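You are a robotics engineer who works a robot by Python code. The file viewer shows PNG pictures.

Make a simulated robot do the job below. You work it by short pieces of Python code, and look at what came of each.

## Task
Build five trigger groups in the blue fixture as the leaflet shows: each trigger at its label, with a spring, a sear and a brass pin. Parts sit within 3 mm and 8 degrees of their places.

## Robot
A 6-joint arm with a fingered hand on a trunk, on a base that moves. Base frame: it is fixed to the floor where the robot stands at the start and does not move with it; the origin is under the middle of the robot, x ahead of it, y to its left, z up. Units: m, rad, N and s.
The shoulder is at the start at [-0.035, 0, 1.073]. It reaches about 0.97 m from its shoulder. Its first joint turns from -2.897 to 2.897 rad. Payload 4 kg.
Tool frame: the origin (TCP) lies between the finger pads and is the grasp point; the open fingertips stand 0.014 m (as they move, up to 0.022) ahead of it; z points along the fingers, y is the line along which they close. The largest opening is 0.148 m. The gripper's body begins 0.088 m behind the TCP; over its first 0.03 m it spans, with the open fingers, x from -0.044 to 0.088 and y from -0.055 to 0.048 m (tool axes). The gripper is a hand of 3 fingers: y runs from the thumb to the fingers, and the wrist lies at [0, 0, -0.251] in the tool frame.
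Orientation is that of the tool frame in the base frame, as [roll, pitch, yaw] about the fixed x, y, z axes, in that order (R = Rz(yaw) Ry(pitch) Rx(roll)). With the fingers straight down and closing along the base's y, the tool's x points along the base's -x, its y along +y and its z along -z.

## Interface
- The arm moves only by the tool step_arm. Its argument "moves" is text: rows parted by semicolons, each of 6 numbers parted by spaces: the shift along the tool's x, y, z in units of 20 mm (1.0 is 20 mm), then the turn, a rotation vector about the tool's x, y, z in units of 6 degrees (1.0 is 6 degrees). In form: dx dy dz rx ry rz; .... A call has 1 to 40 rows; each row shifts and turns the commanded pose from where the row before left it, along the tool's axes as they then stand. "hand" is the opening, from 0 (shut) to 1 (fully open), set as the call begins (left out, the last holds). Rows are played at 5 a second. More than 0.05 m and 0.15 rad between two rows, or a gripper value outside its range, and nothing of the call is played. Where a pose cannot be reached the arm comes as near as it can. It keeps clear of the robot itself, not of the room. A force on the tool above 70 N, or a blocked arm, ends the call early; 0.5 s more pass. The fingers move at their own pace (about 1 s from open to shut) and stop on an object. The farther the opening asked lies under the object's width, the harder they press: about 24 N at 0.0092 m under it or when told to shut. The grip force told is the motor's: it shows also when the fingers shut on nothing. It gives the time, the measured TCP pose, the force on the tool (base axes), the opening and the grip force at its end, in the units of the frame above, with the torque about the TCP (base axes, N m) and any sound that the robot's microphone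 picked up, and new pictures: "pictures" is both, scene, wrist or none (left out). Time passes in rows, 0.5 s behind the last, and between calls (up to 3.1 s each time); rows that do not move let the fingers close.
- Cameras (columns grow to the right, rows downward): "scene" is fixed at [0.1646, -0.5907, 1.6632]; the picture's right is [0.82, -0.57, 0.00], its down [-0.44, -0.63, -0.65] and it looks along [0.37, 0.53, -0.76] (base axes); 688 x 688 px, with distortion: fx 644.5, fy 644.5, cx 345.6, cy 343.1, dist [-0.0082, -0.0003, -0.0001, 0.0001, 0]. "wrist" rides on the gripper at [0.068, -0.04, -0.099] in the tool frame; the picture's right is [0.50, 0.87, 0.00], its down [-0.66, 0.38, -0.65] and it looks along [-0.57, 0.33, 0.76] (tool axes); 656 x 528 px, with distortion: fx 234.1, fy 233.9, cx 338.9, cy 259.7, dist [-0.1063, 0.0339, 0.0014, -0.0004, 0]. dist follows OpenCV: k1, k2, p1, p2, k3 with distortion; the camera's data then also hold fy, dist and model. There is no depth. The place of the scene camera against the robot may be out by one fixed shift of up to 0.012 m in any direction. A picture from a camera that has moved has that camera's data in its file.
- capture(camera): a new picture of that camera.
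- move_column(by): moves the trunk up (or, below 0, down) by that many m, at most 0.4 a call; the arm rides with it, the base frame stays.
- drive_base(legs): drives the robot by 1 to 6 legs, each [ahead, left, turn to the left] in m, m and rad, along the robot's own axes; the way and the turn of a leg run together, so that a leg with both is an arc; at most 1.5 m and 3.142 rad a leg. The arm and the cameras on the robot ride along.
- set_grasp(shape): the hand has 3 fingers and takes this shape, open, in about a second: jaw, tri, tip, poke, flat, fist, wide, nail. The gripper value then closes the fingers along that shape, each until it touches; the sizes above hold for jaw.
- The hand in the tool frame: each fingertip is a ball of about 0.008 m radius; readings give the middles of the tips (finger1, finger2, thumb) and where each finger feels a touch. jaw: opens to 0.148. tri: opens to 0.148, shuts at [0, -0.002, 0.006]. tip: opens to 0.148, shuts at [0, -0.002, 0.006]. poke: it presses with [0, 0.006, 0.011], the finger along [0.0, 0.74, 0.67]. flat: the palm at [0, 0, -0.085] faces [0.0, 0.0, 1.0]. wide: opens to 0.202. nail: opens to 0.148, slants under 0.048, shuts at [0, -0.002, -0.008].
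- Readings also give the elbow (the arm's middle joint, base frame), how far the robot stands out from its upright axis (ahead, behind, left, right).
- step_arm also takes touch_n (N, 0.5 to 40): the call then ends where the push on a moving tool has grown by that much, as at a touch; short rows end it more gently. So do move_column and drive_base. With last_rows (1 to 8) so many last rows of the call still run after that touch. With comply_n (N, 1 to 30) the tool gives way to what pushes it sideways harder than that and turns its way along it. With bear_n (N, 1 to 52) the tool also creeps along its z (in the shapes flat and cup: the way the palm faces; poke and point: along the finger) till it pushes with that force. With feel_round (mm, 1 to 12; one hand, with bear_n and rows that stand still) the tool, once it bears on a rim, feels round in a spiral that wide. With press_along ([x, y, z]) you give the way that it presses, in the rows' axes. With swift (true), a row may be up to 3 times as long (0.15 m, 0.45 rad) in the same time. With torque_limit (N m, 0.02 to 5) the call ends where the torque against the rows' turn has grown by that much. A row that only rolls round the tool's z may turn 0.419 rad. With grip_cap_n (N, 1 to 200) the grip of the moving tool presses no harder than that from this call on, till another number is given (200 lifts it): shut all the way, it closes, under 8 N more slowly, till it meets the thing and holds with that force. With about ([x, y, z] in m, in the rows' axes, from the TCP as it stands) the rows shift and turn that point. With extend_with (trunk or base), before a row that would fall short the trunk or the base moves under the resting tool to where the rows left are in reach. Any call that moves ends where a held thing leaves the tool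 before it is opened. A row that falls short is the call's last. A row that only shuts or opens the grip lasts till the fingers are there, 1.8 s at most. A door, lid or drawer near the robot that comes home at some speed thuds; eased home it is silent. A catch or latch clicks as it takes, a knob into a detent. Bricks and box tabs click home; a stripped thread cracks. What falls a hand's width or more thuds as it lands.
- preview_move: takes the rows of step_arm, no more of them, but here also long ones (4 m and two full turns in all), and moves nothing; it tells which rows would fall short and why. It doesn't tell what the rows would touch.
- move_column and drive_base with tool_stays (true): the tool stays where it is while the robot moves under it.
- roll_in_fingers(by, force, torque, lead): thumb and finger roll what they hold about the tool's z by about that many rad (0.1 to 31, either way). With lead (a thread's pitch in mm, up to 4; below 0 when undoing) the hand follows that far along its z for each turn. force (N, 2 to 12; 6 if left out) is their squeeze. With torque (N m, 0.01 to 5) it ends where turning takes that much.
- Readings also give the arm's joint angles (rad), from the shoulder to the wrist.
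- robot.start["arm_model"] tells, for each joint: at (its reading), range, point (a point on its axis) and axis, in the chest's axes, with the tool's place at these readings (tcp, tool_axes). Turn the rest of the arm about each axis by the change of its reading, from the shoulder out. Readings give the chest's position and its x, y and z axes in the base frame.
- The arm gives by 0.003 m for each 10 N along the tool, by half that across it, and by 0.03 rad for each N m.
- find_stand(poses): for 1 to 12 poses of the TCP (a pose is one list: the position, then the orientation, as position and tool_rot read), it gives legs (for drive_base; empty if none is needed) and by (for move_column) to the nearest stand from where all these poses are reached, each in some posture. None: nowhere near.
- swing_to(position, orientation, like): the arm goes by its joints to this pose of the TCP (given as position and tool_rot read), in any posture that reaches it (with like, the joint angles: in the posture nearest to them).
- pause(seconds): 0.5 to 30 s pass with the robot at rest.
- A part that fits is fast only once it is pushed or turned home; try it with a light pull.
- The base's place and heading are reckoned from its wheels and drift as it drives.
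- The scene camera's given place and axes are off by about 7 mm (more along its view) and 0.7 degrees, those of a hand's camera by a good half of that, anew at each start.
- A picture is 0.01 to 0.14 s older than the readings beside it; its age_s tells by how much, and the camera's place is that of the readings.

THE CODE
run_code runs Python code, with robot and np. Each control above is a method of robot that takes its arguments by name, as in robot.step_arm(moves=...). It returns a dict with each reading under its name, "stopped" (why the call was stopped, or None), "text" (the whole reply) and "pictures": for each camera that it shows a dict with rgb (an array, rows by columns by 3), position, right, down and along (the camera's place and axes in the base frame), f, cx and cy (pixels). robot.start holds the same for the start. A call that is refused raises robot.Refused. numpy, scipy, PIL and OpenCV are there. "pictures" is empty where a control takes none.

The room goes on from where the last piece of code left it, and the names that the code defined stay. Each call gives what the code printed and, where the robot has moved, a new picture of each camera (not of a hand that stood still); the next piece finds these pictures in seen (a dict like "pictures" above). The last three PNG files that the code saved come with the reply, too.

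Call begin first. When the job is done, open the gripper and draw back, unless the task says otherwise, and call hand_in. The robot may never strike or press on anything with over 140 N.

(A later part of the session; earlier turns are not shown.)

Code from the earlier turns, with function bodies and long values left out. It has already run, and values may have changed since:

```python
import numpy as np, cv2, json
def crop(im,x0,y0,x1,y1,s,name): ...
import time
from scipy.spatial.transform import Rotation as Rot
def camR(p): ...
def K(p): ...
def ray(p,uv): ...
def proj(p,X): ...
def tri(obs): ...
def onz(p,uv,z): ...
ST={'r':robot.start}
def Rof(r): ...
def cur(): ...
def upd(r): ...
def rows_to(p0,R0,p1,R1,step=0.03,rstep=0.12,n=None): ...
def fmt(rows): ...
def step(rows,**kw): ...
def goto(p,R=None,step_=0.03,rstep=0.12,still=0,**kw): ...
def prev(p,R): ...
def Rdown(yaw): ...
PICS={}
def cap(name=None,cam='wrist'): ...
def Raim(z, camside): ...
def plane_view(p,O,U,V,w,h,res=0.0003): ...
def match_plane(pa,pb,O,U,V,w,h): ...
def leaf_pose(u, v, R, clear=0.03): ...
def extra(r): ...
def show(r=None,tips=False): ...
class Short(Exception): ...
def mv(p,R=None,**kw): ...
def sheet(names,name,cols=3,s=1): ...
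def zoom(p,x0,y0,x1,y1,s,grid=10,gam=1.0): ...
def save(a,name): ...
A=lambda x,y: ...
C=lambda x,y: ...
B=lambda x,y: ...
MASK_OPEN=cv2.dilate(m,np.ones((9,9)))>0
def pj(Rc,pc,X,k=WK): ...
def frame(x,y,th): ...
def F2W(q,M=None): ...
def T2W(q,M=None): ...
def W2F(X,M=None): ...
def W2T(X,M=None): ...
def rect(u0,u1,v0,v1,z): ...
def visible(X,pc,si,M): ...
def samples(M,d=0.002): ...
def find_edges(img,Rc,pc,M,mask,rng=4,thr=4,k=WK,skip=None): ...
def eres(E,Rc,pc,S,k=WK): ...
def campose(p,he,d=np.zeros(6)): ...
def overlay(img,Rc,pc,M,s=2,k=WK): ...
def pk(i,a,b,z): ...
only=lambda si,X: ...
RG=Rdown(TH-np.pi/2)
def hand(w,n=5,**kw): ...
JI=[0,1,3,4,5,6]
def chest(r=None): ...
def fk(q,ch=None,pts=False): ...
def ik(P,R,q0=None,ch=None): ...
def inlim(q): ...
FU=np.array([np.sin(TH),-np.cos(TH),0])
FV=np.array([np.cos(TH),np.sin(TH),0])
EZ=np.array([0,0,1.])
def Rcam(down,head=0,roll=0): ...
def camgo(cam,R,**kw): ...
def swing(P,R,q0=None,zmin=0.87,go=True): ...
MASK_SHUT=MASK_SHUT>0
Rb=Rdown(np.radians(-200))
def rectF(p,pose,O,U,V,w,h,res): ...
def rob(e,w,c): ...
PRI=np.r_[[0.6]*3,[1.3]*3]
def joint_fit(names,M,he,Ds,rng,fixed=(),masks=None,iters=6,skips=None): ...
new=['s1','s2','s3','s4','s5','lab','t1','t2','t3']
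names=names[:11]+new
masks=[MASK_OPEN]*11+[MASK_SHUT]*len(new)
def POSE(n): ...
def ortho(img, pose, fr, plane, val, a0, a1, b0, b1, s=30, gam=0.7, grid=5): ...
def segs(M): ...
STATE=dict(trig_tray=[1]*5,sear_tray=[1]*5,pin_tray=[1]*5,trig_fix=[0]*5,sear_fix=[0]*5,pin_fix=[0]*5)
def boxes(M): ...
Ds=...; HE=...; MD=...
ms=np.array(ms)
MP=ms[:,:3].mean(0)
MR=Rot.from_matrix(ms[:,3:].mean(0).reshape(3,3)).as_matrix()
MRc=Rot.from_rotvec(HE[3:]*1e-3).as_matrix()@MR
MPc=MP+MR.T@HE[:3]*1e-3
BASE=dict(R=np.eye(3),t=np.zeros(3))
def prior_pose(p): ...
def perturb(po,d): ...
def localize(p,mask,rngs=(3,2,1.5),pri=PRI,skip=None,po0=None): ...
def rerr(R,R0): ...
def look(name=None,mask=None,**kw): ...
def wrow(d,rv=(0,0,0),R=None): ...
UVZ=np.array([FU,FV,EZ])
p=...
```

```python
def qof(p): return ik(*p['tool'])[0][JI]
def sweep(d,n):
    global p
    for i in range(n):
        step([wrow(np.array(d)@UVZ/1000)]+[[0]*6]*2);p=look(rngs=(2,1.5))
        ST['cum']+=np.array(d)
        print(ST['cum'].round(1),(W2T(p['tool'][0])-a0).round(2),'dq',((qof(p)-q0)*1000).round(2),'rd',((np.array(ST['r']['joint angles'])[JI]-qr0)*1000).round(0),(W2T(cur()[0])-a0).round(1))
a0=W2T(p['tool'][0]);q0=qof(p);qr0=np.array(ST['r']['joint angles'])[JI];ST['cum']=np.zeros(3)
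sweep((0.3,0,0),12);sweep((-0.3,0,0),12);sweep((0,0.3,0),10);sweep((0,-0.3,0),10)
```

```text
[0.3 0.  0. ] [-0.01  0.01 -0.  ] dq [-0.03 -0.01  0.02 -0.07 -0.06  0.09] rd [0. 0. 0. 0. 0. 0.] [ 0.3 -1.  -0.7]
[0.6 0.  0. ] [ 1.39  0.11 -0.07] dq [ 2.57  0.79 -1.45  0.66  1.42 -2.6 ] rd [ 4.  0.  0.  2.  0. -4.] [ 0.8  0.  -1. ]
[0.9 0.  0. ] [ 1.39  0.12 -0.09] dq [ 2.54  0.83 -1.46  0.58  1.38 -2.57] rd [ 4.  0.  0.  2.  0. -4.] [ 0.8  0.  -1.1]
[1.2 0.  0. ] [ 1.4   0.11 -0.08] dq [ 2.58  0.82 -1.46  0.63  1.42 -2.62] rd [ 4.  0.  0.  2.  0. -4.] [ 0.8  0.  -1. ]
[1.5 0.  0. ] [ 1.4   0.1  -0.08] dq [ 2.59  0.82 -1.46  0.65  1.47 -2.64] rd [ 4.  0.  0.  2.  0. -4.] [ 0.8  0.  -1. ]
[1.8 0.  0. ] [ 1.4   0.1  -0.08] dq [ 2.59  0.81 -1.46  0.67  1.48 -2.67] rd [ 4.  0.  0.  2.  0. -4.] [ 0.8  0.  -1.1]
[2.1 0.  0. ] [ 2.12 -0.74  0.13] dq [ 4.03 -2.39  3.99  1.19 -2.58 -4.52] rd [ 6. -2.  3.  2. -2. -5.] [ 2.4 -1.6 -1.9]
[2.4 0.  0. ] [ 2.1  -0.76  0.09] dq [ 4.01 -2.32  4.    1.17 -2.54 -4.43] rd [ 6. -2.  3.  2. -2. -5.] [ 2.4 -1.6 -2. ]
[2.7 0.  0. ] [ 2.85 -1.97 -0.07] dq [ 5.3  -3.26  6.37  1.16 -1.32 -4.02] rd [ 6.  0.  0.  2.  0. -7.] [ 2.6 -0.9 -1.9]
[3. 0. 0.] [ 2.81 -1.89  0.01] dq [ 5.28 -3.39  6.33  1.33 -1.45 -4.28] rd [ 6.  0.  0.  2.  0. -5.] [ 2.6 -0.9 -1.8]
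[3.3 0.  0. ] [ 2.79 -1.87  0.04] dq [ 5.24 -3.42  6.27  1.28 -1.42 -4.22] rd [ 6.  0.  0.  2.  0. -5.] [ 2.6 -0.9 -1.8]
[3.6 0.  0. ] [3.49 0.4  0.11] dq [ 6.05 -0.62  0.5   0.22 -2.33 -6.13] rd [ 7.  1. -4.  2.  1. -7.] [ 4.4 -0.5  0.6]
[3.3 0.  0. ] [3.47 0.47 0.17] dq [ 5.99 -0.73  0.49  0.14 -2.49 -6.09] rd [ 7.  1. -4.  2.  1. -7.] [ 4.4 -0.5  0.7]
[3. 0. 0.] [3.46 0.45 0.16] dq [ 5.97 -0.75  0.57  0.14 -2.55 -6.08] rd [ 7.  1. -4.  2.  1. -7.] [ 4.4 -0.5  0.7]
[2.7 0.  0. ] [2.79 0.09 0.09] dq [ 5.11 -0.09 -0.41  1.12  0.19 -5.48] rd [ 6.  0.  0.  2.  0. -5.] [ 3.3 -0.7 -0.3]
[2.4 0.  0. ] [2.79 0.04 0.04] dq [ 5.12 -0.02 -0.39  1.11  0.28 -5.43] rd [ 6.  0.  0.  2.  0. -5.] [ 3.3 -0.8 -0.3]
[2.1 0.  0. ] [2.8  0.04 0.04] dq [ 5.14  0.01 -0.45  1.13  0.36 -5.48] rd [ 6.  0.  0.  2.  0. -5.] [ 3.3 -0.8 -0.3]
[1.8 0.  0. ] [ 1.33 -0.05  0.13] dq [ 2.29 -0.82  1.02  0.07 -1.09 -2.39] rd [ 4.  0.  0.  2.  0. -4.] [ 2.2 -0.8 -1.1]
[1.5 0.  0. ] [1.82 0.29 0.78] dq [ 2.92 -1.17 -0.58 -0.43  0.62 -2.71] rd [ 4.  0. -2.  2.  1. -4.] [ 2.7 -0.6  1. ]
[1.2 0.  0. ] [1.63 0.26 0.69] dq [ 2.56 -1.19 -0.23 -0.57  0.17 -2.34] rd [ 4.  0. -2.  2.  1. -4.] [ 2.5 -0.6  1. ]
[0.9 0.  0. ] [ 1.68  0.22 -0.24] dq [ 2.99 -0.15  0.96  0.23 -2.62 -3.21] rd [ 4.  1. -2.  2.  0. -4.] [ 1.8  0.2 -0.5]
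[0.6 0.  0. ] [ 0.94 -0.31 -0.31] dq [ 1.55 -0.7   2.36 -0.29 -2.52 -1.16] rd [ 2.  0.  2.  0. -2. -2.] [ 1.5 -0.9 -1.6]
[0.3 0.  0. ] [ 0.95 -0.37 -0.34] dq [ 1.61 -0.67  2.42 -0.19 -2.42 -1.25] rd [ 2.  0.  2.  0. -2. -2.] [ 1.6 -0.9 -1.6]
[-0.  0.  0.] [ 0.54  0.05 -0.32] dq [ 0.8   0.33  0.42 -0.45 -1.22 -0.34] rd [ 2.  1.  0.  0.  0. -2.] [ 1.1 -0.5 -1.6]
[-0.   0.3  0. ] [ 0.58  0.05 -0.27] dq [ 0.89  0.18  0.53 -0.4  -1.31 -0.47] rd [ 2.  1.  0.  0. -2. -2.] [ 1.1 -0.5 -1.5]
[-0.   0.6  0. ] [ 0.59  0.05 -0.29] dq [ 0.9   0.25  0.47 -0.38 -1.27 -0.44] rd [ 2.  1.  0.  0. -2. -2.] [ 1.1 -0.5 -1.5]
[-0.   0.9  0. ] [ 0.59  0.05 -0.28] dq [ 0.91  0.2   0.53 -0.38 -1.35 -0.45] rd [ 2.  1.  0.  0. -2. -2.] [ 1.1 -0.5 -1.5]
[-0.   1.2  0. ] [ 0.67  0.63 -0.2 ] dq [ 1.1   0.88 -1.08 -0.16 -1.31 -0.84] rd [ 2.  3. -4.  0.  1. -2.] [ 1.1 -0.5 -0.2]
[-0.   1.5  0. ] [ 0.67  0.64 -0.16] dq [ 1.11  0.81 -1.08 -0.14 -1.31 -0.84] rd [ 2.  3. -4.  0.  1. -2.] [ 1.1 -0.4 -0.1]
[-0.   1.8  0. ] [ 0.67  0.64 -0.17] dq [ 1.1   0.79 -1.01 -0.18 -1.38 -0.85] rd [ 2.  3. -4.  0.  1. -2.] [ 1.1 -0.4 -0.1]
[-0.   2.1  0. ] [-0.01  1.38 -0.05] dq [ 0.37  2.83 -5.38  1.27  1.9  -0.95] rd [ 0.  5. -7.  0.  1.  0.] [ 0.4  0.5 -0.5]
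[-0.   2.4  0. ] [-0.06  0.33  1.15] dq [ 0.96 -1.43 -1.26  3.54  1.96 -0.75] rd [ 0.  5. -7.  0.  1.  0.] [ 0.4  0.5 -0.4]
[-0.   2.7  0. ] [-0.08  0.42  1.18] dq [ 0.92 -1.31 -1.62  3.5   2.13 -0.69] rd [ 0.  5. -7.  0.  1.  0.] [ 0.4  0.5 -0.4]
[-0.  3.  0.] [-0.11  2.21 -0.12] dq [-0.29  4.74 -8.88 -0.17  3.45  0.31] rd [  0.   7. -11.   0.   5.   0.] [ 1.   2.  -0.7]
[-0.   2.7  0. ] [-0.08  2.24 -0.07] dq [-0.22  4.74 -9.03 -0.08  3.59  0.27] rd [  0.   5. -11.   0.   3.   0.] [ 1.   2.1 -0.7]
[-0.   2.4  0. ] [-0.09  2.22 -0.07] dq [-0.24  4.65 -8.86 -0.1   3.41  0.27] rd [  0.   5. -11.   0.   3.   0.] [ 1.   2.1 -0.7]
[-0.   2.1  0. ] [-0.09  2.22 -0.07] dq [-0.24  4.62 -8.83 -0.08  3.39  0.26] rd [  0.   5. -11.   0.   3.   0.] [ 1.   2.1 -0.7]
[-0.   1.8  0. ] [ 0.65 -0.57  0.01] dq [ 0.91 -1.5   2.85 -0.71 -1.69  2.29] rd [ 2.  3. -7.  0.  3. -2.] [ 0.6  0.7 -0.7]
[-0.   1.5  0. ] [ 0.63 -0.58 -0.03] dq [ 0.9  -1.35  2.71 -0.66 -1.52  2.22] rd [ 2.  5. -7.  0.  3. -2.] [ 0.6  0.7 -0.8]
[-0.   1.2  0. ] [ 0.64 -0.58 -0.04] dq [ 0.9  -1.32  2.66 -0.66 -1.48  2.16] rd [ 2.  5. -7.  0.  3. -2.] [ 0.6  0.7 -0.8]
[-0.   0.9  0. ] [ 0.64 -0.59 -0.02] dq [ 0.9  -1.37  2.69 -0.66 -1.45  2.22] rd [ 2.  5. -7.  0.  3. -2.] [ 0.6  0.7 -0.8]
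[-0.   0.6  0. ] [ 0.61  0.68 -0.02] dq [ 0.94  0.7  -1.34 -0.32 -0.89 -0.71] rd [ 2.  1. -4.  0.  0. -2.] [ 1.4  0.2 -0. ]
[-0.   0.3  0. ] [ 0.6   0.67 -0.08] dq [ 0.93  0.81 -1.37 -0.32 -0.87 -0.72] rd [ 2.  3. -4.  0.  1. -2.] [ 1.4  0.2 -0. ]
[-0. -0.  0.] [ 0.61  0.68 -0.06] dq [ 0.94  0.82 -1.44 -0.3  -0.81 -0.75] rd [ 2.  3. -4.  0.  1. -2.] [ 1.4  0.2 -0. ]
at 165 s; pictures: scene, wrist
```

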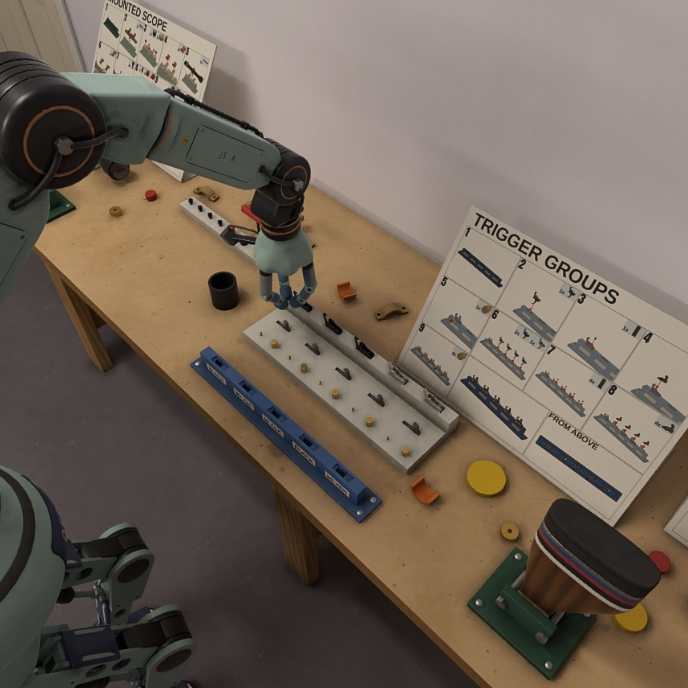

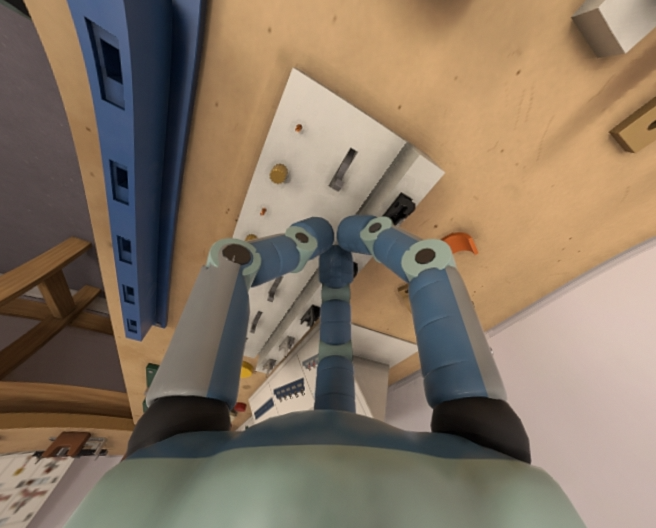

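```python
from scipy.ndimage import spline_filter
def edge_cands(img,po,X,D,rng,thr=4):
    uv=pj(*po,X);tg=pj(*po,X+D*1e-4)-uv;tg/=np.linalg.norm(tg,axis=1)[:,None]+1e-12;nr=np.c_[-tg[:,1],tg[:,0]]
    o=np.arange(-rng-1,rng+1.01,0.25);prof=0;f=img.astype(np.float32)
    for w in (-0.8,0,0.8):
        q=(uv[:,None]+o[None,:,None]*nr[:,None]+w*tg[:,None]).astype(np.float32)
        prof=prof+cv2.remap(f,np.ascontiguousarray(q[...,0]),np.ascontiguousarray(q[...,1]),cv2.INTER_LANCZOS4,borderMode=cv2.BORDER_REPLICATE)/3
    g=np.linalg.norm(prof[:,4:]-prof[:,:-4],axis=-1);oo=o[2:-2]
    a,b,c=g[:,:-2],g[:,1:-1],g[:,2:];lm=(b>=a)&(b>c)&(b>thr)
    big=cv2.dilate(g,np.ones((1,13)))[:,1:-1];lm&=b>0.35*big
    off=oo[1:-1]+0.25*np.clip(0.5*(a-c)/(a-2*b+c-1e-9),-1,1);st=np.where(lm,b,0)
    j=np.argsort(-st,1)[:,:4];I=np.arange(len(X))[:,None]
    return uv,nr,np.where(st[I,j]>0,off[I,j],99),np.clip(st[I,j]/25,0,1)
def mixfit(J,off,wt,pri,starts,d0=None,scales=(1.2,0.7,0.4,0.3,0.25,0.25),gain=0.3):
    n=J.shape[1];d0=np.zeros(n) if d0 is None else d0;best=None;rs=np.random.RandomState(0);I=np.arange(len(J))
    for s in range(starts):
        d=np.zeros(n) if s==0 else rs.randn(n)*pri*1.2-d0
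        for c in scales:
            e=(J@d)[:,None]-off;k=wt/(1+(e/c)**2)**1.5;j=k.argmax(1);e=e[I,j];w=(wt[I,j]/0.5)**2/(1+(e/c)**2)**1.5*gain*(0.25/c)**2
            H=J.T@(J*w[:,None])+np.diag(1/pri**2);d=d-np.linalg.solve(H,J.T@(w*e)+(d+d0)/pri**2)
        e=(J@d)[:,None]-off;sc=(wt*np.exp(-0.5*(e/0.35)**2)).max(1).sum()-0.5*(((d+d0)/pri)**2).sum()
        if best is None or sc>best[0]: best=(sc,d,H,np.abs(e).min(1))
    return best
def model_pts(po,mask,skip=None):
    S=segs(MD);si,t=samples(MD);X=S[si,0]+t[:,None]*(S[si,1]-S[si,0]);D=S[si,1]-S[si,0];D/=np.linalg.norm(D,axis=1)[:,None]
    c=(X-po[1])@po[0].T;uv=pj(*po,X)
    ok=(c[:,2]>0.02)&(np.hypot(c[:,0],c[:,1])<1.8*c[:,2])&(uv[:,0]>8)&(uv[:,0]<648)&(uv[:,1]>8)&(uv[:,1]<520)&visible(X,po[1],si,MD)
    col=np.clip((si-59)//8,0,4);k=(si-59)%8
    ok&=~((si>=59)&(k==5)&np.array(STATE['trig_tray'],bool)[col])
    ok&=~((si>=8)&(si<48)&np.array(STATE['trig_fix'],bool)[np.clip((si-8)//8,0,4)])
    if skip is not None: ok&=~skip(si,X)
    ok[ok]&=~mask[uv[ok,1].astype(int),uv[ok,0].astype(int)]
    return X[ok],D[ok]
def localize(p,mask,pri=None,skip=None,po0=None,rng=6,starts=30):
    pri=np.r_[[0.9]*3,[1.6]*3] if pri is None else pri
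    po0=po0 or prior_pose(p);d=np.zeros(6)
    for r_,ns,scl in ((rng,starts,(1.2,0.7,0.4,0.3,0.25,0.25)),(2,1,(0.3,0.25,0.25,0.25))):
        po=perturb(po0,d);X,D=model_pts(po,mask,skip);uv,nr,off,wt=edge_cands(p['rgb'],po,X,D,r_)
        J=np.array([((pj(*perturb(po0,d+0.01*v),X)-uv)*nr).sum(1)/0.01 for v in np.eye(6)]).T
        sc,dd,H,e=mixfit(J,off,wt,pri,ns,d,scl);d=d+dd
    po=perturb(po0,d);p['pose']=po;Rt=po[0].T@MRc;Pt=po[1]-Rt@MPc;p['tool']=(Pt,Rt)
    Jt=np.array([((lambda q:q[1]-q[0].T@MRc@MPc)(perturb(po0,d+0.01*v))-Pt)*1e5 for v in np.eye(6)]).T
    p['q']=dict(n=len(e),inl=round(float((e<0.5).mean()),2),d=d.round(1).tolist(),sd=np.sqrt(np.diag(Jt@np.linalg.inv(H)@Jt.T)).round(2).tolist())
    return Pt,Rt
MP=np.array([0.0684,-0.0395,-0.0987]);MR=Rot.from_matrix(np.array([[0.5,0.86603,0],[-0.6552,0.3783,-0.6540],[-0.5664,0.3270,0.7565]])).as_matrix()
MRc=Rot.from_rotvec(HE[3:]*1e-3).as_matrix()@MR;MPc=MP+MR.T@HE[:3]*1e-3
DATA=[]
def sweep(d,n,still=2):
    global p
    for i in range(n):
        step([wrow(np.array(d)@UVZ/1000)]+[[0]*6]*still);p=look()
        ST['cum']+=np.array(d);DATA.append((ST['cum'].copy(),p['tool'],ST['r']))
        print(ST['cum'].round(1),(W2T(p['tool'][0])-a0).round(2),'dq',((qof(p)-q0)*1000).round(1),'rd',((np.array(ST['r']['joint angles'])[JI]-qr0)*1000).round(0),(W2T(cur()[0])-a0).round(1),p['q']['inl'])
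t0=time.time();p=look();print(p['q'],time.time()-t0)
a0=W2T(p['tool'][0]);q0=qof(p);qr0=np.array(ST['r']['joint angles'])[JI];ST['cum']=np.zeros(3)
sweep((0.3,0,0),12);sweep((-0.3,0,0),12);sweep((0,0.3,0),10);sweep((0,-0.3,0),10);sweep((0,0,-1),10)
```

```text
{'n': 757, 'inl': 0.9, 'd': [1.0, -0.3, -0.4, -1.8, -2.2, 0.5], 'sd': [0.14, 0.12, 0.16]} 1.328033208847046
[0.3 0.  0. ] [ 0.78 -0.52 -0.04] dq [ 1.7 -0.4  0.8  1.2  0.8 -2.3] rd [ 2. -2.  4.  2. -1. -2.] [ 0.3 -0.7  0.5] 0.89
[0.6 0.  0. ] [ 0.74 -0.58 -0.11] dq [ 1.6 -0.2  0.7  1.1  1.1 -2.1] rd [ 2. -2.  4.  2. -1. -2.] [ 0.3 -0.8  0.5] 0.89
[0.9 0.  0. ] [ 0.75 -0.57 -0.09] dq [ 1.7 -0.3  0.9  1.1  0.9 -2.1] rd [ 2. -2.  4.  2. -1. -2.] [ 0.3 -0.7  0.5] 0.89
[1.2 0.  0. ] [ 0.75 -0.57 -0.1 ] dq [ 1.7 -0.3  0.8  1.2  0.9 -2.1] rd [ 2. -2.  4.  2. -1. -2.] [ 0.3 -0.8  0.5] 0.88
[1.5 0.  0. ] [ 0.74 -0.57 -0.09] dq [ 1.6 -0.3  0.8  1.1  1.  -2.1] rd [ 2. -2.  4.  2. -1. -2.] [ 0.3 -0.8  0.5] 0.89
[1.8 0.  0. ] [ 0.75 -0.58 -0.11] dq [ 1.7 -0.2  0.7  1.1  1.1 -2.1] rd [ 2. -2.  4.  2. -1. -2.] [ 0.3 -0.8  0.5] 0.89
[2.1 0.  0. ] [ 2.21 -0.6  -0.02] dq [ 4.6 -0.7  1.2  2.6  0.5 -5.6] rd [ 4. -2.  4.  2. -1. -3.] [ 1.9 -1.8 -0.5] 0.88
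[2.4 0.  0. ] [ 2.21 -0.6  -0.02] dq [ 4.6 -0.7  1.2  2.6  0.4 -5.6] rd [ 4. -2.  4.  2. -1. -3.] [ 1.9 -1.8 -0.5] 0.89
[2.7 0.  0. ] [ 2.19 -0.6  -0.02] dq [ 4.6 -0.7  1.2  2.5  0.5 -5.6] rd [ 4. -2.  4.  2. -1. -3.] [ 1.9 -1.8 -0.5] 0.89
[3. 0. 0.] [ 2.94 -0.73  0.08] dq [ 5.7 -2.   3.2  1.8 -1.7 -6.5] rd [ 5. -2.  4.  2. -1. -5.] [ 2.4 -1.3  0.9] 0.88
[3.3 0.  0. ] [ 2.9  -0.75  0.07] dq [ 5.5 -1.9  3.2  1.8 -1.6 -6.5] rd [ 5. -2.  4.  2. -1. -5.] [ 2.4 -1.3  0.9] 0.89
[3.6 0.  0. ] [ 2.88 -0.75  0.07] dq [ 5.5 -1.9  3.3  1.7 -1.7 -6.3] rd [ 5. -2.  4.  2. -1. -5.] [ 2.4 -1.3  0.9] 0.89
[3.3 0.  0. ] [ 2.89 -0.74  0.08] dq [ 5.5 -1.9  3.2  1.7 -1.6 -6.4] rd [ 5. -2.  4.  2. -1. -5.] [ 2.4 -1.3  0.9] 0.89
[3. 0. 0.] [ 2.88 -0.74  0.08] dq [ 5.5 -1.9  3.2  1.7 -1.7 -6.3] rd [ 5. -2.  4.  2. -1. -5.] [ 2.4 -1.3  0.9] 0.88
[2.7 0.  0. ] [ 2.   -0.58 -0.07] dq [ 3.7 -0.4  0.9  1.   0.8 -4.4] rd [ 4. -2.  4.  2. -1. -3.] [1.3 0.6 0.4] 0.89
[2.4 0.  0. ] [ 2.07 -0.59 -0.07] dq [ 3.9 -0.5  0.9  1.2  0.8 -4.6] rd [ 4. -2.  4.  2. -1. -3.] [1.3 0.6 0.4] 0.89
[2.1 0.  0. ] [ 2.04 -0.59 -0.07] dq [ 3.8 -0.5  1.   1.1  0.8 -4.5] rd [ 4. -2.  4.  2. -1. -3.] [1.4 0.6 0.4] 0.89
[1.8 0.  0. ] [ 2.05 -0.59 -0.07] dq [ 3.9 -0.5  1.   1.1  0.7 -4.5] rd [ 4. -2.  4.  2. -1. -3.] [1.4 0.6 0.4] 0.89
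[1.5 0.  0. ] [ 1.33 -1.33  0.09] dq [ 2.6 -3.   5.4  1.  -2.2 -3.3] rd [ 2. -3.  7.  2. -3. -2.] [ 0.9 -2.1  1.3] 0.88
[1.2 0.  0. ] [ 1.35 -1.37  0.06] dq [ 2.7 -2.9  5.4  0.9 -2.1 -3.3] rd [ 2. -3.  7.  2. -3. -2.] [ 0.9 -2.1  1.2] 0.89
[0.9 0.  0. ] [ 0.61 -0.62 -0.08] dq [ 1.1 -0.6  1.3  0.3  0.5 -1.1] rd [ 2. -2.  4.  2. -1. -2.] [ 0.1 -0.8  0.5] 0.89
[0.6 0.  0. ] [-0.15 -1.3   1.08] dq [-0.2 -4.2  4.4  0.3  0.5 -0.1] rd [ 0. -5.  6.  0. -1.  0.] [-0.9 -3.3  1.5] 0.89
[0.3 0.  0. ] [-0.12 -1.31  0.99] dq [-0.1 -3.9  4.3  0.5  0.6 -0.3] rd [ 0. -5.  6.  0. -1.  0.] [-0.8 -3.3  1.4] 0.88
[-0.  0.  0.] [-0.12 -1.32  1.01] dq [-0.1 -4.   4.3  0.5  0.6 -0.2] rd [ 0. -5.  6.  0. -1.  0.] [-0.8 -3.3  1.4] 0.88
[-0.   0.3  0. ] [-0.07 -1.28 -0.02] dq [ 0.1 -2.3  4.6  0.6 -1.4 -0.3] rd [ 0. -3.  6.  0. -3.  0.] [ 0.6 -1.2 -1.4] 0.88
[-0.   0.6  0. ] [-0.07 -0.55  0.19] dq [ 0.2 -1.5  2.3  0.8 -0.8 -0.5] rd [ 0. -2.  2.  0. -1.  0.] [-0.1 -1.4  0.5] 0.89
[-0.   0.9  0. ] [-0.06 -0.55  0.2 ] dq [ 0.2 -1.6  2.4  0.8 -0.9 -0.5] rd [ 0. -2.  2.  0. -1.  0.] [-0.1 -1.3  0.5] 0.89
[-0.   1.2  0. ] [0.65 0.07 0.17] dq [ 1.5 -0.1 -0.5  1.1  0.7 -2. ] rd [ 2.  0.  0.  2.  0. -2.] [ 0.4 -0.2 -0. ] 0.89
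[-0.   1.5  0. ] [-0.16  0.91 -0.02] dq [-0.3  3.  -5.9  0.1  4.6 -0.3] rd [ 0.  2. -3.  0.  2.  0.] [0.3 0.2 0.7] 0.88
[-0.   1.8  0. ] [-0.15  0.96  0.05] dq [-0.2  2.9 -5.8  0.3  4.3 -0.4] rd [ 0.  2. -3.  0.  2.  0.] [0.3 0.2 0.8] 0.89
[-0.   2.1  0. ] [-0.14  0.96  0.06] dq [-0.2  2.8 -5.8  0.3  4.3 -0.4] rd [ 0.  2. -3.  0.  2.  0.] [0.3 0.2 0.8] 0.88
[-0.   2.4  0. ] [-0.14  0.95  0.06] dq [-0.2  2.8 -5.8  0.3  4.4 -0.4] rd [ 0.  2. -3.  0.  2.  0.] [0.3 0.2 0.8] 0.89
[-0.   2.7  0. ] [0.48 1.46 1.19] dq [ 0.5  1.3 -6.7 -0.4  5.2 -1. ] rd [ 2.  2. -7.  2.  6. -2.] [1.5 1.7 1.8] 0.88
[-0.  3.  0.] [0.46 1.47 1.17] dq [ 0.5  1.3 -6.7 -0.5  5.1 -1. ] rd [ 2.  2. -7.  2.  6. -2.] [1.5 1.7 1.8] 0.88
[-0.   2.7  0. ] [0.45 1.48 1.17] dq [ 0.5  1.3 -6.7 -0.6  5.  -0.9] rd [ 2.  2. -7.  2.  6. -2.] [1.5 1.7 1.8] 0.87
[-0.   2.4  0. ] [0.46 1.48 1.16] dq [ 0.5  1.3 -6.7 -0.5  5.  -0.9] rd [ 2.  2. -7.  2.  6. -2.] [1.5 1.7 1.8] 0.89
[-0.   2.1  0. ] [0.45 1.48 1.16] dq [ 0.5  1.3 -6.7 -0.5  5.  -0.9] rd [ 2.  2. -7.  2.  6. -2.] [1.5 1.7 1.8] 0.87
[-0.   1.8  0. ] [-0.04  0.98  1.12] dq [ 0.2  1.2 -6.3  1.1  6.5 -1.1] rd [ 0.  0. -3.  0.  4.  0.] [-1.3  0.6  1.5] 0.88
[-0.   1.5  0. ] [-0.1   0.83  0.1 ] dq [-0.   2.1 -4.5  0.7  3.1 -0.5] rd [ 0.  2. -3.  0.  2.  0.] [ 0.2  0.4 -0.9] 0.88
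[-0.   1.2  0. ] [-0.1   0.86  0.15] dq [-0.   2.1 -4.6  0.6  3.2 -0.4] rd [ 0.  0. -3.  0.  2.  0.] [ 0.2  0.5 -0.9] 0.89
[-0.   0.9  0. ] [-0.1   0.86  0.15] dq [-0.   2.1 -4.6  0.7  3.2 -0.5] rd [ 0.  0. -3.  0.  2.  0.] [ 0.2  0.5 -0.9] 0.89
[-0.   0.6  0. ] [-0.18 -0.4   0.3 ] dq [-0.2 -1.2  1.4  0.2  0.   0.2] rd [ 0. -3.  4.  0. -1.  0.] [-0.7 -0.5  1.5] 0.89
[-0.   0.3  0. ] [-0.2  -0.53  0.17] dq [-0.2 -1.   1.4  0.3  0.4  0.1] rd [ 0. -2.  4.  0. -1.  0.] [-0.7 -0.6  1.3] 0.89
[-0. -0.  0.] [-0.2  -0.51  0.2 ] dq [-0.3 -1.1  1.4  0.3  0.4  0.1] rd [ 0. -2.  4.  0. -1.  0.] [-0.7 -0.6  1.4] 0.89
[-0. -0. -1.] [-0.22 -0.53 -1.37] dq [-0.4  0.9  3.  -0.4 -4.   0.5] rd [ 0.  0.  4.  0. -5.  0.] [-0.5 -0.8 -0.7] 0.89
[-0. -0. -2.] [-0.87 -1.03 -2.5 ] dq [-1.1  2.6  3.6  0.5 -4.4  1.1] rd [-2.  0.  7.  0. -8.  2.] [-1.  -0.7 -3.4] 0.89
[-0. -0. -3.] [-0.86 -1.25 -3.36] dq [-1.1  2.5  6.9  0.3 -9.3  1.2] rd [ -2.   2.   7.   0. -10.   2.] [-1.8 -1.9 -3.1] 0.89
[-0. -0. -4.] [-0.17 -0.47 -3.47] dq [ 0.2  5.   2.4  0.7 -6.3 -0.3] rd [ 0.  4.  4.  0. -8.  0.] [-0.7 -0.9 -3.2] 0.88
[-0. -0. -5.] [-0.14 -0.52 -4.52] dq [ 0.2  6.1  3.8  0.4 -9.5  0.1] rd [  0.   5.   6.   0. -10.   0.] [-0.9 -0.3 -4.9] 0.89
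[-0. -0. -6.] [-0.12 -0.52 -5.55] dq [  0.5   7.9   4.    0.8 -11.2  -0.4] rd [  0.   7.   6.   0. -12.   2.] [ 0.  -1.  -4.9] 0.89
[-0. -0. -7.] [-0.24 -0.57 -6.6 ] dq [ -0.1   9.3   4.8  -0.4 -13.7   0.4] rd [  0.   9.   6.   0. -15.   2.] [-0.3 -1.1 -6.3] 0.88
[-0. -0. -8.] [-0.3  -0.45 -8.2 ] dq [ -0.1  12.6   3.9  -0.5 -15.1   0.7] rd [  0.  10.   6.   0. -17.   2.] [-0.1  0.5 -7.8] 0.88
[-0. -0. -9.] [-0.26 -0.51 -9.11] dq [  0.1  13.5   5.5  -0.3 -18.4   0.6] rd [  0.  12.   6.   0. -19.   2.] [ 0.4 -1.  -9. ] 0.89
[ -0.  -0. -10.] [ -0.23  -0.56 -10.2 ] dq [  0.2  15.2   6.   -0.5 -20.5   0.9] rd [  0.  14.   7.   0. -22.   2.] [ -0.3  -0.4 -11. ] 0.88
at 203 s; pictures: scene, wrist
```

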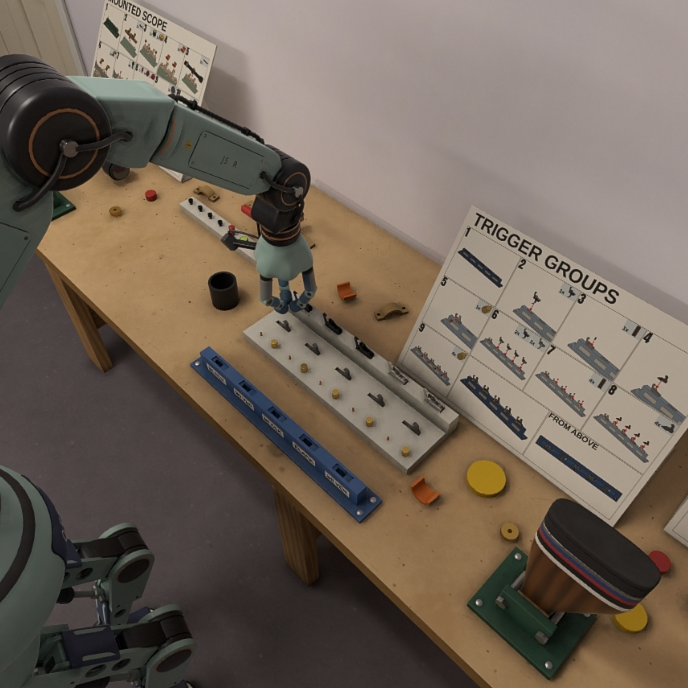

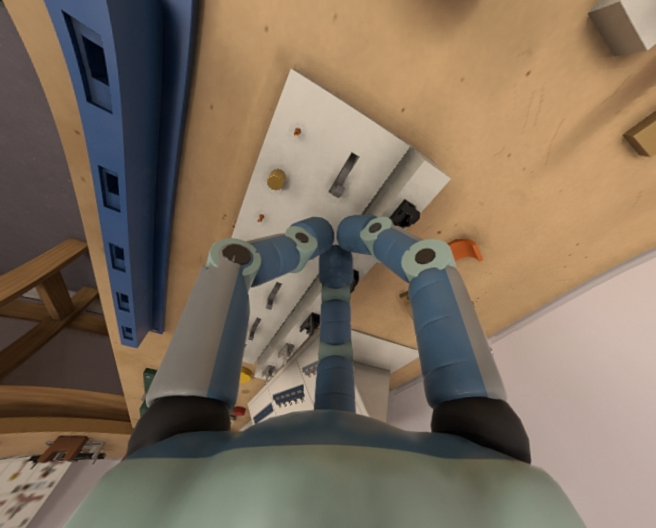

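```python
MASK_G=np.zeros((528,656),np.uint8);cv2.fillPoly(MASK_G,[np.array([(0,528),(110,450),(130,380),(170,228),(250,205),(300,203),(380,200),(430,203),(490,230),(525,380),(540,450),(655,528)])],1);MASK_G=MASK_G>0
def look(name=None,mask=None,**kw):
    p=cap(name);localize(p,MASK_G if mask is None else mask,**kw);ST['p']=p;p['r']=ST['r'];return p
CMD={}
def sync(p=None):
    p=p or look();CMD['P'],CMD['R']=p['tool'][0].copy(),p['tool'][1].copy();return p
def cgo(P,R=None,step_=0.02,rstep=0.1,still=2,n=None,check=True,**kw):
    # move the commanded pose (model world)
    R=CMD['R'] if R is None else R
    rows=rows_to(CMD['P'],CMD['R'],np.array(P,float),R,step_,rstep,n)+[[0]*6]*still
    while rows:
        r=step(rows[:40],**kw);rows=rows[40:]
        if r['stopped'] or any('reach' in k for k in extra(r)):
            CMD['P']=None
            if check: show(r);raise Short()
            return r
    CMD['P'],CMD['R']=np.array(P,float),R.copy();return r
def settle(P,R,tol=(0.4,0.4,0.7),tries=5,verbose=False,**kw):
    # bring the measured tool pose to P,R
    cgo(P,R,**kw)
    for i in range(tries):
        p=look();e=UVZ@(p['tool'][0]-P)*1000;er=rerr(p['tool'][1],R)
        if verbose: print('  e',e.round(2),er,p['q']['inl'])
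        if (np.abs(e)<tol).all() and np.abs(er).max()<6 or i==tries-1: break
        g=1.0 if i==0 and np.abs(e).max()>1.2 else 0.7
        CMD['P']=P+g*(p['tool'][0]-P);CMD['R']=Rot.from_rotvec(Rot.from_matrix(p['tool'][1]@R.T).as_rotvec()*0.8).as_matrix()@R
        cgo(P,R)
    return p,e
sync()
upd(robot.set_grasp(shape='tip'));hand(0.05,6,grip_cap_n=8);sync()
p,e=settle(T2W((-112,42,850)),RG,verbose=True)
p,e=settle(T2W((-112,42,817)),RG,verbose=True)
r=cgo(T2W((-112,42,807)),step_=0.0007,touch_n=2,check=False);show(tips=True);p=look();print(W2T(p['tool'][0]),p['q'])
r=step([[0]*6]*4);show(tips=True);p=look();print(W2T(p['tool'][0]),p['q'])
save(zoom(p,240,170,440,330,6,gam=0.8),'a.png')
```

```text
e [0.25 0.08 0.55] [ 0.2  1.1 -0.8] 0.91
  e [-0.6  -0.66  0.2 ] [ 1.2  0.3 -1. ] 0.86
  e [ 0.22  0.18 -0.1 ] [ 0.7  0.4 -0.8] 0.85
t 212.5 p [0.5022, 0.0637, 0.8123] rot [-3.141, 0.0, 1.747] F [0.1, -0.1, 0.4] T [-0.01, 0.05, 0.01] w 0.0084 gf 0.0 stop stopped in row 9: the force on the tool changed by as much as was asked; the commanded pose now lies on the row's line, as far along as the tool got {'touch': [None, None, [0.0007, -0.0128, 0.015]], 'stopped in row 9': "the force on the tool changed by as much as was asked; the commanded pose now lies on the row's line, as far along as the tool got"}
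   tips [[0.0102, 0.0061, 0.0058], [-0.0095, 0.0046, 0.0051], [0.0001, -0.0125, 0.0062]] q [-0.12, 0.625, 0.0, 1.667, -0.033, 0.681, -0.033]
[-111.6611   42.0313  812.5547] {'n': 586, 'inl': 0.84, 'd': [1.1, -0.1, 0.3, 0.0, -0.1, -0.8], 'sd': [0.06, 0.07, 0.09]}
t 213.4 p [0.5012, 0.0624, 0.8132] rot [-3.141, 0.0, 1.747] F [-0.33, -0.06, 1.42] T [-0.05, 0.01, -0.02] w 0.0071 gf 0.0 stop None {'touch': [None, None, [0.0, -0.0129, 0.0151]]}
   tips [[0.0102, 0.0061, 0.0058], [-0.0095, 0.0046, 0.0051], [0.0005, -0.0108, 0.0056]] q [-0.12, 0.625, 0.0, 1.667, -0.033, 0.682, -0.033]
[-111.6695   41.9159  813.1598] {'n': 588, 'inl': 0.86, 'd': [-0.1, 0.7, -0.5, -0.4, -0.0, 0.1], 'sd': [0.06, 0.07, 0.09]}
at 213 s; pictures: scene, wrist, a.png
```

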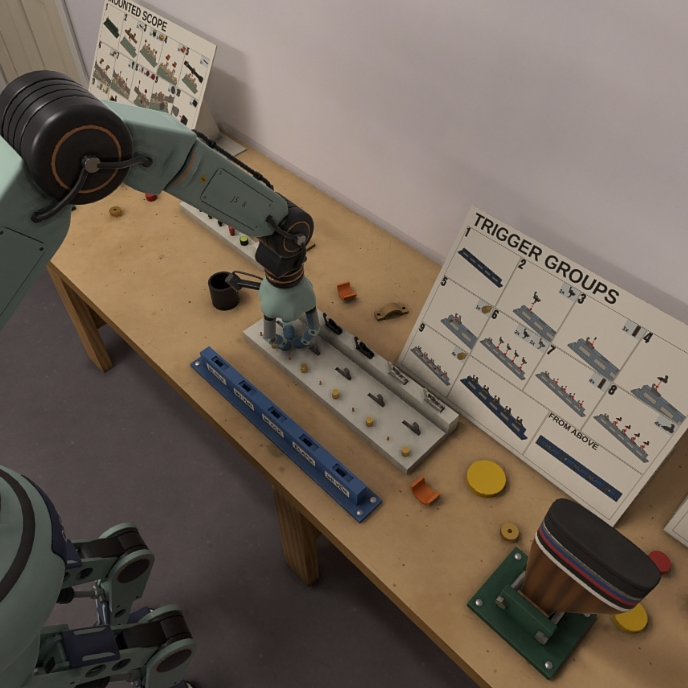

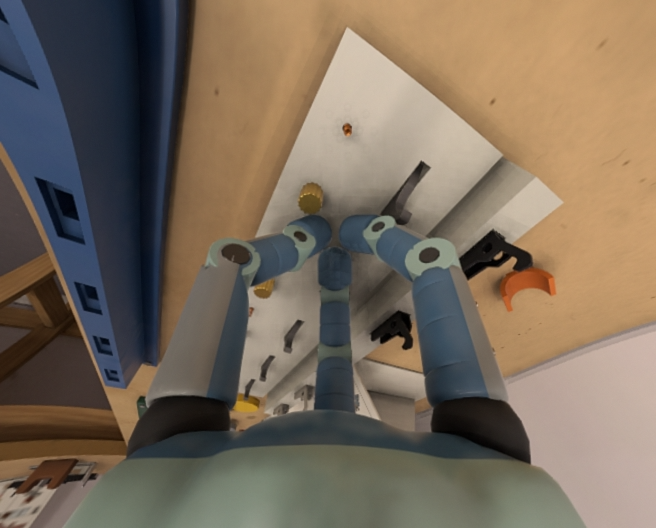

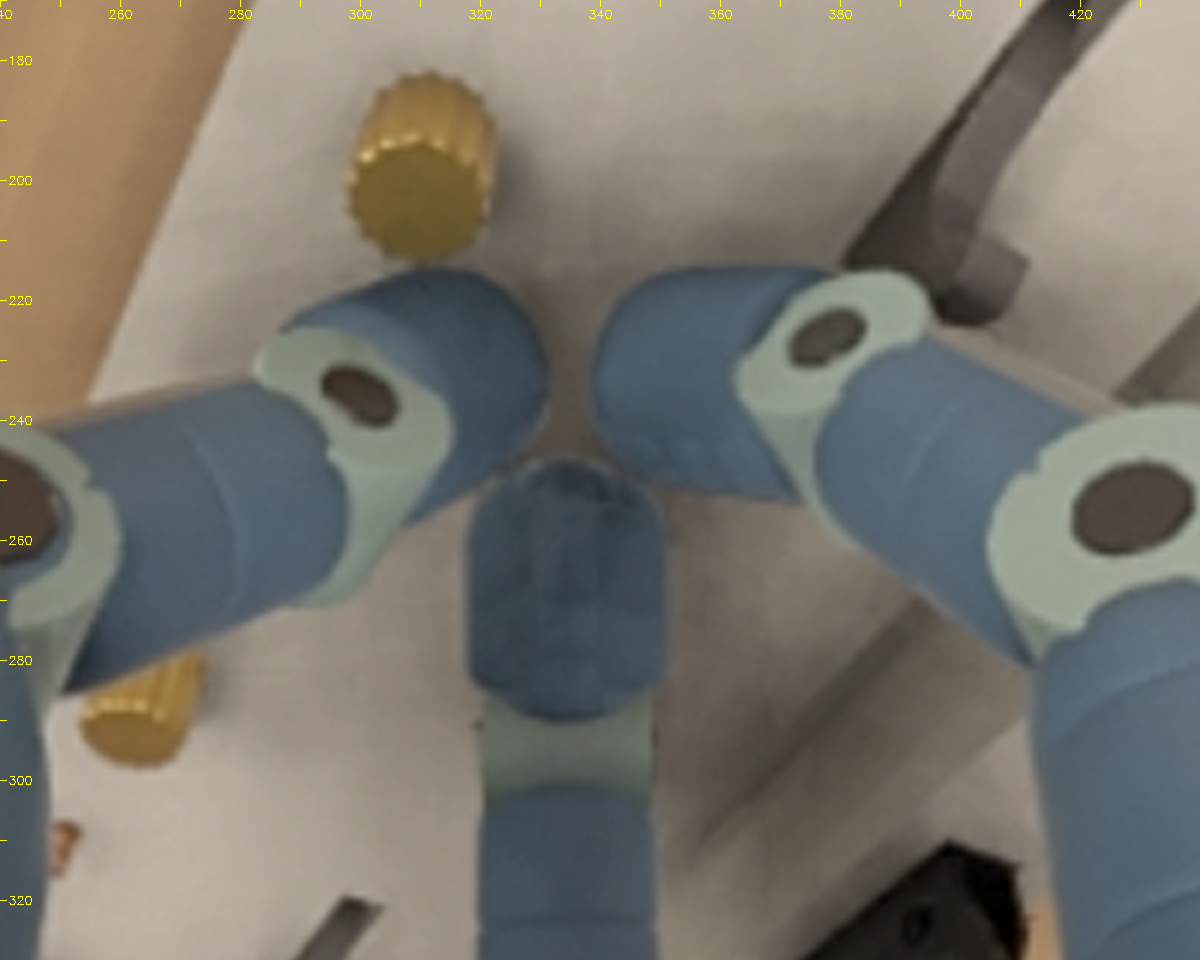

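```python
sync();cgo(T2W((-112,42,885)),RG)
upd(robot.set_grasp(shape='nail'));hand(0.06,7);sync()
p,e=settle(T2W((-112,42,830)),RG,verbose=True,tol=(1,1,1))
p,e=settle(T2W((-112,42,806)),RG,verbose=True,tol=(1,1,1),step_=0.002,touch_n=2)
r=cgo(T2W((-112,42,793)),step_=0.0007,touch_n=2,check=False);show(tips=True);p=look();print(W2T(p['tool'][0]),p['q'])
r=step([[0]*6]*4);show(tips=True);p=look();print(W2T(p['tool'][0]),p['q'])
save(zoom(p,240,170,440,330,6,gam=0.8),'a.png')
```

```text
e [-0.11  0.05  0.5 ] [-0.4  0.5 -1.2] 0.85
t 224.1 p [0.5015, 0.0632, 0.8082] rot [3.141, 0.0, 1.747] F [0.7, -0.6, 1.0] T [-0.01, -0.03, 0.01] w 0.0092 gf 0.1 stop stopped in row 13: the force on the tool changed by as much as was asked; the commanded pose now lies on the row's line, as far along as the tool got {'touch': [[0.0342, 0.0173, -0.0073], None, None], 'stopped in row 13': "the force on the tool changed by as much as was asked; the commanded pose now lies on the row's line, as far along as the tool got"}
Traceback (most recent call last):
  File "code32", line 5, in <module>
    p,e=settle(T2W((-112,42,806)),RG,verbose=True,tol=(1,1,1),step_=0.002,touch_n=2)
        ~~~~~~^^^^^^^^^^^^^^^^^^^^^^^^^^^^^^^^^^^^^^^^^^^^^^^^^^^^^^^^^^^^^^^^^^^^^^
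  File "code31", line 21, in settle
    cgo(P,R,**kw)
    ~~~^^^^^^^^^^
  File "code31", line 16, in cgo
    if check: show(r);raise Short()
                      ^^^^^^^^^^^^^
Short
at 224 s; pictures: scene, wrist
```

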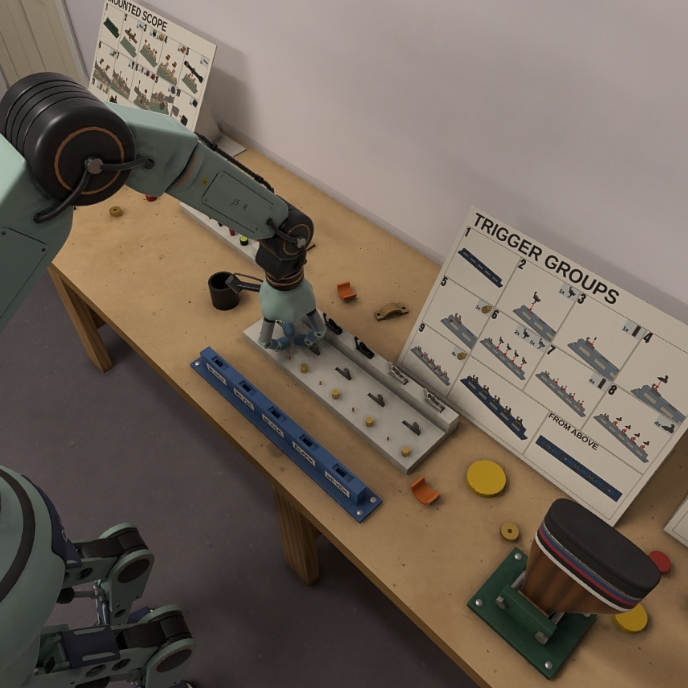

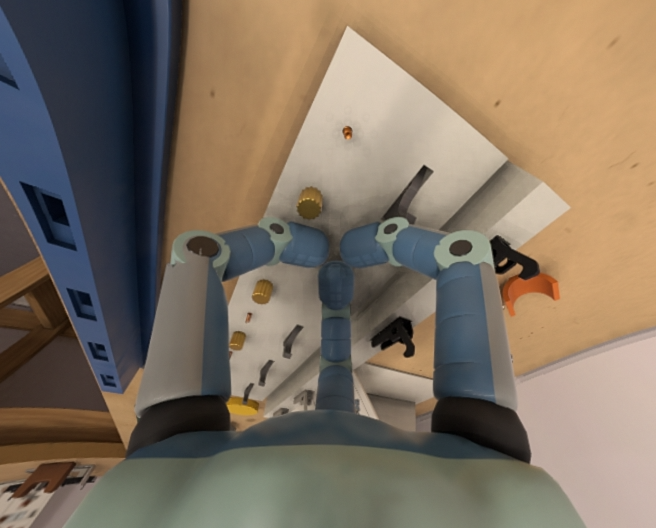

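```python
sync();cgo(T2W((-112,42,830)),RG)
p,e=settle(T2W((-108,26,825)),RG,verbose=True,tol=(1,1,1))
save(zoom(p,280,100,480,260,6,gam=0.8),'b.png')
r=cgo(T2W((-108,26,805)),step_=0.002,touch_n=2)
r=cgo(T2W((-108,26,793)),step_=0.0007,touch_n=2,check=False);show(tips=True);p=look();print(W2T(p['tool'][0]),p['q'])
r=step([[0]*6]*4);show(tips=True);p=look();print(W2T(p['tool'][0]),p['q'])
save(zoom(p,240,170,440,330,6,gam=0.8),'a.png')
```

```text
e [-1.05  0.71 -1.17] [ 0.1  1.1 -0.7] 0.89
  e [-0.05 -0.63  0.42] [ 1.2  0.4 -0.4] 0.88
t 232.3 p [0.4878, 0.0575, 0.7964] rot [-3.141, 0.0, 1.747] F [0.2, 0.5, 0.8] T [0.01, 0.03, 0.0] w 0.0098 gf 0.1 stop stopped in row 14: the force on the tool changed by as much as was asked; the commanded pose now lies on the row's line, as far along as the tool got {'stopped in row 14': "the force on the tool changed by as much as was asked; the commanded pose now lies on the row's line, as far along as the tool got"}
   tips [[0.0107, 0.0057, -0.008], [-0.0112, 0.0066, -0.0078], [0.0001, -0.0129, -0.0084]] q [-0.11, 0.627, 0.0, 1.73, -0.033, 0.618, -0.042]
[-107.7561   26.3581  797.3308] {'n': 582, 'inl': 0.81, 'd': [-0.2, 0.7, 0.2, -0.9, -1.2, -0.2], 'sd': [0.06, 0.07, 0.06]}
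t 233.2 p [0.4878, 0.0575, 0.7965] rot [-3.141, 0.0, 1.747] F [-0.1, 0.31, 0.25] T [-0.01, -0.01, 0.01] w 0.0099 gf 0.0 stop None 
   tips [[0.0107, 0.0057, -0.008], [-0.0112, 0.0066, -0.0078], [0.0001, -0.0129, -0.0084]] q [-0.11, 0.627, 0.0, 1.728, -0.033, 0.618, -0.042]
[-107.7488   26.3677  797.337 ] {'n': 582, 'inl': 0.81, 'd': [-0.2, 0.7, 0.2, -0.8, -1.1, -0.1], 'sd': [0.05, 0.07, 0.06]}
at 233 s; pictures: scene, wrist, b.png, a.png
```

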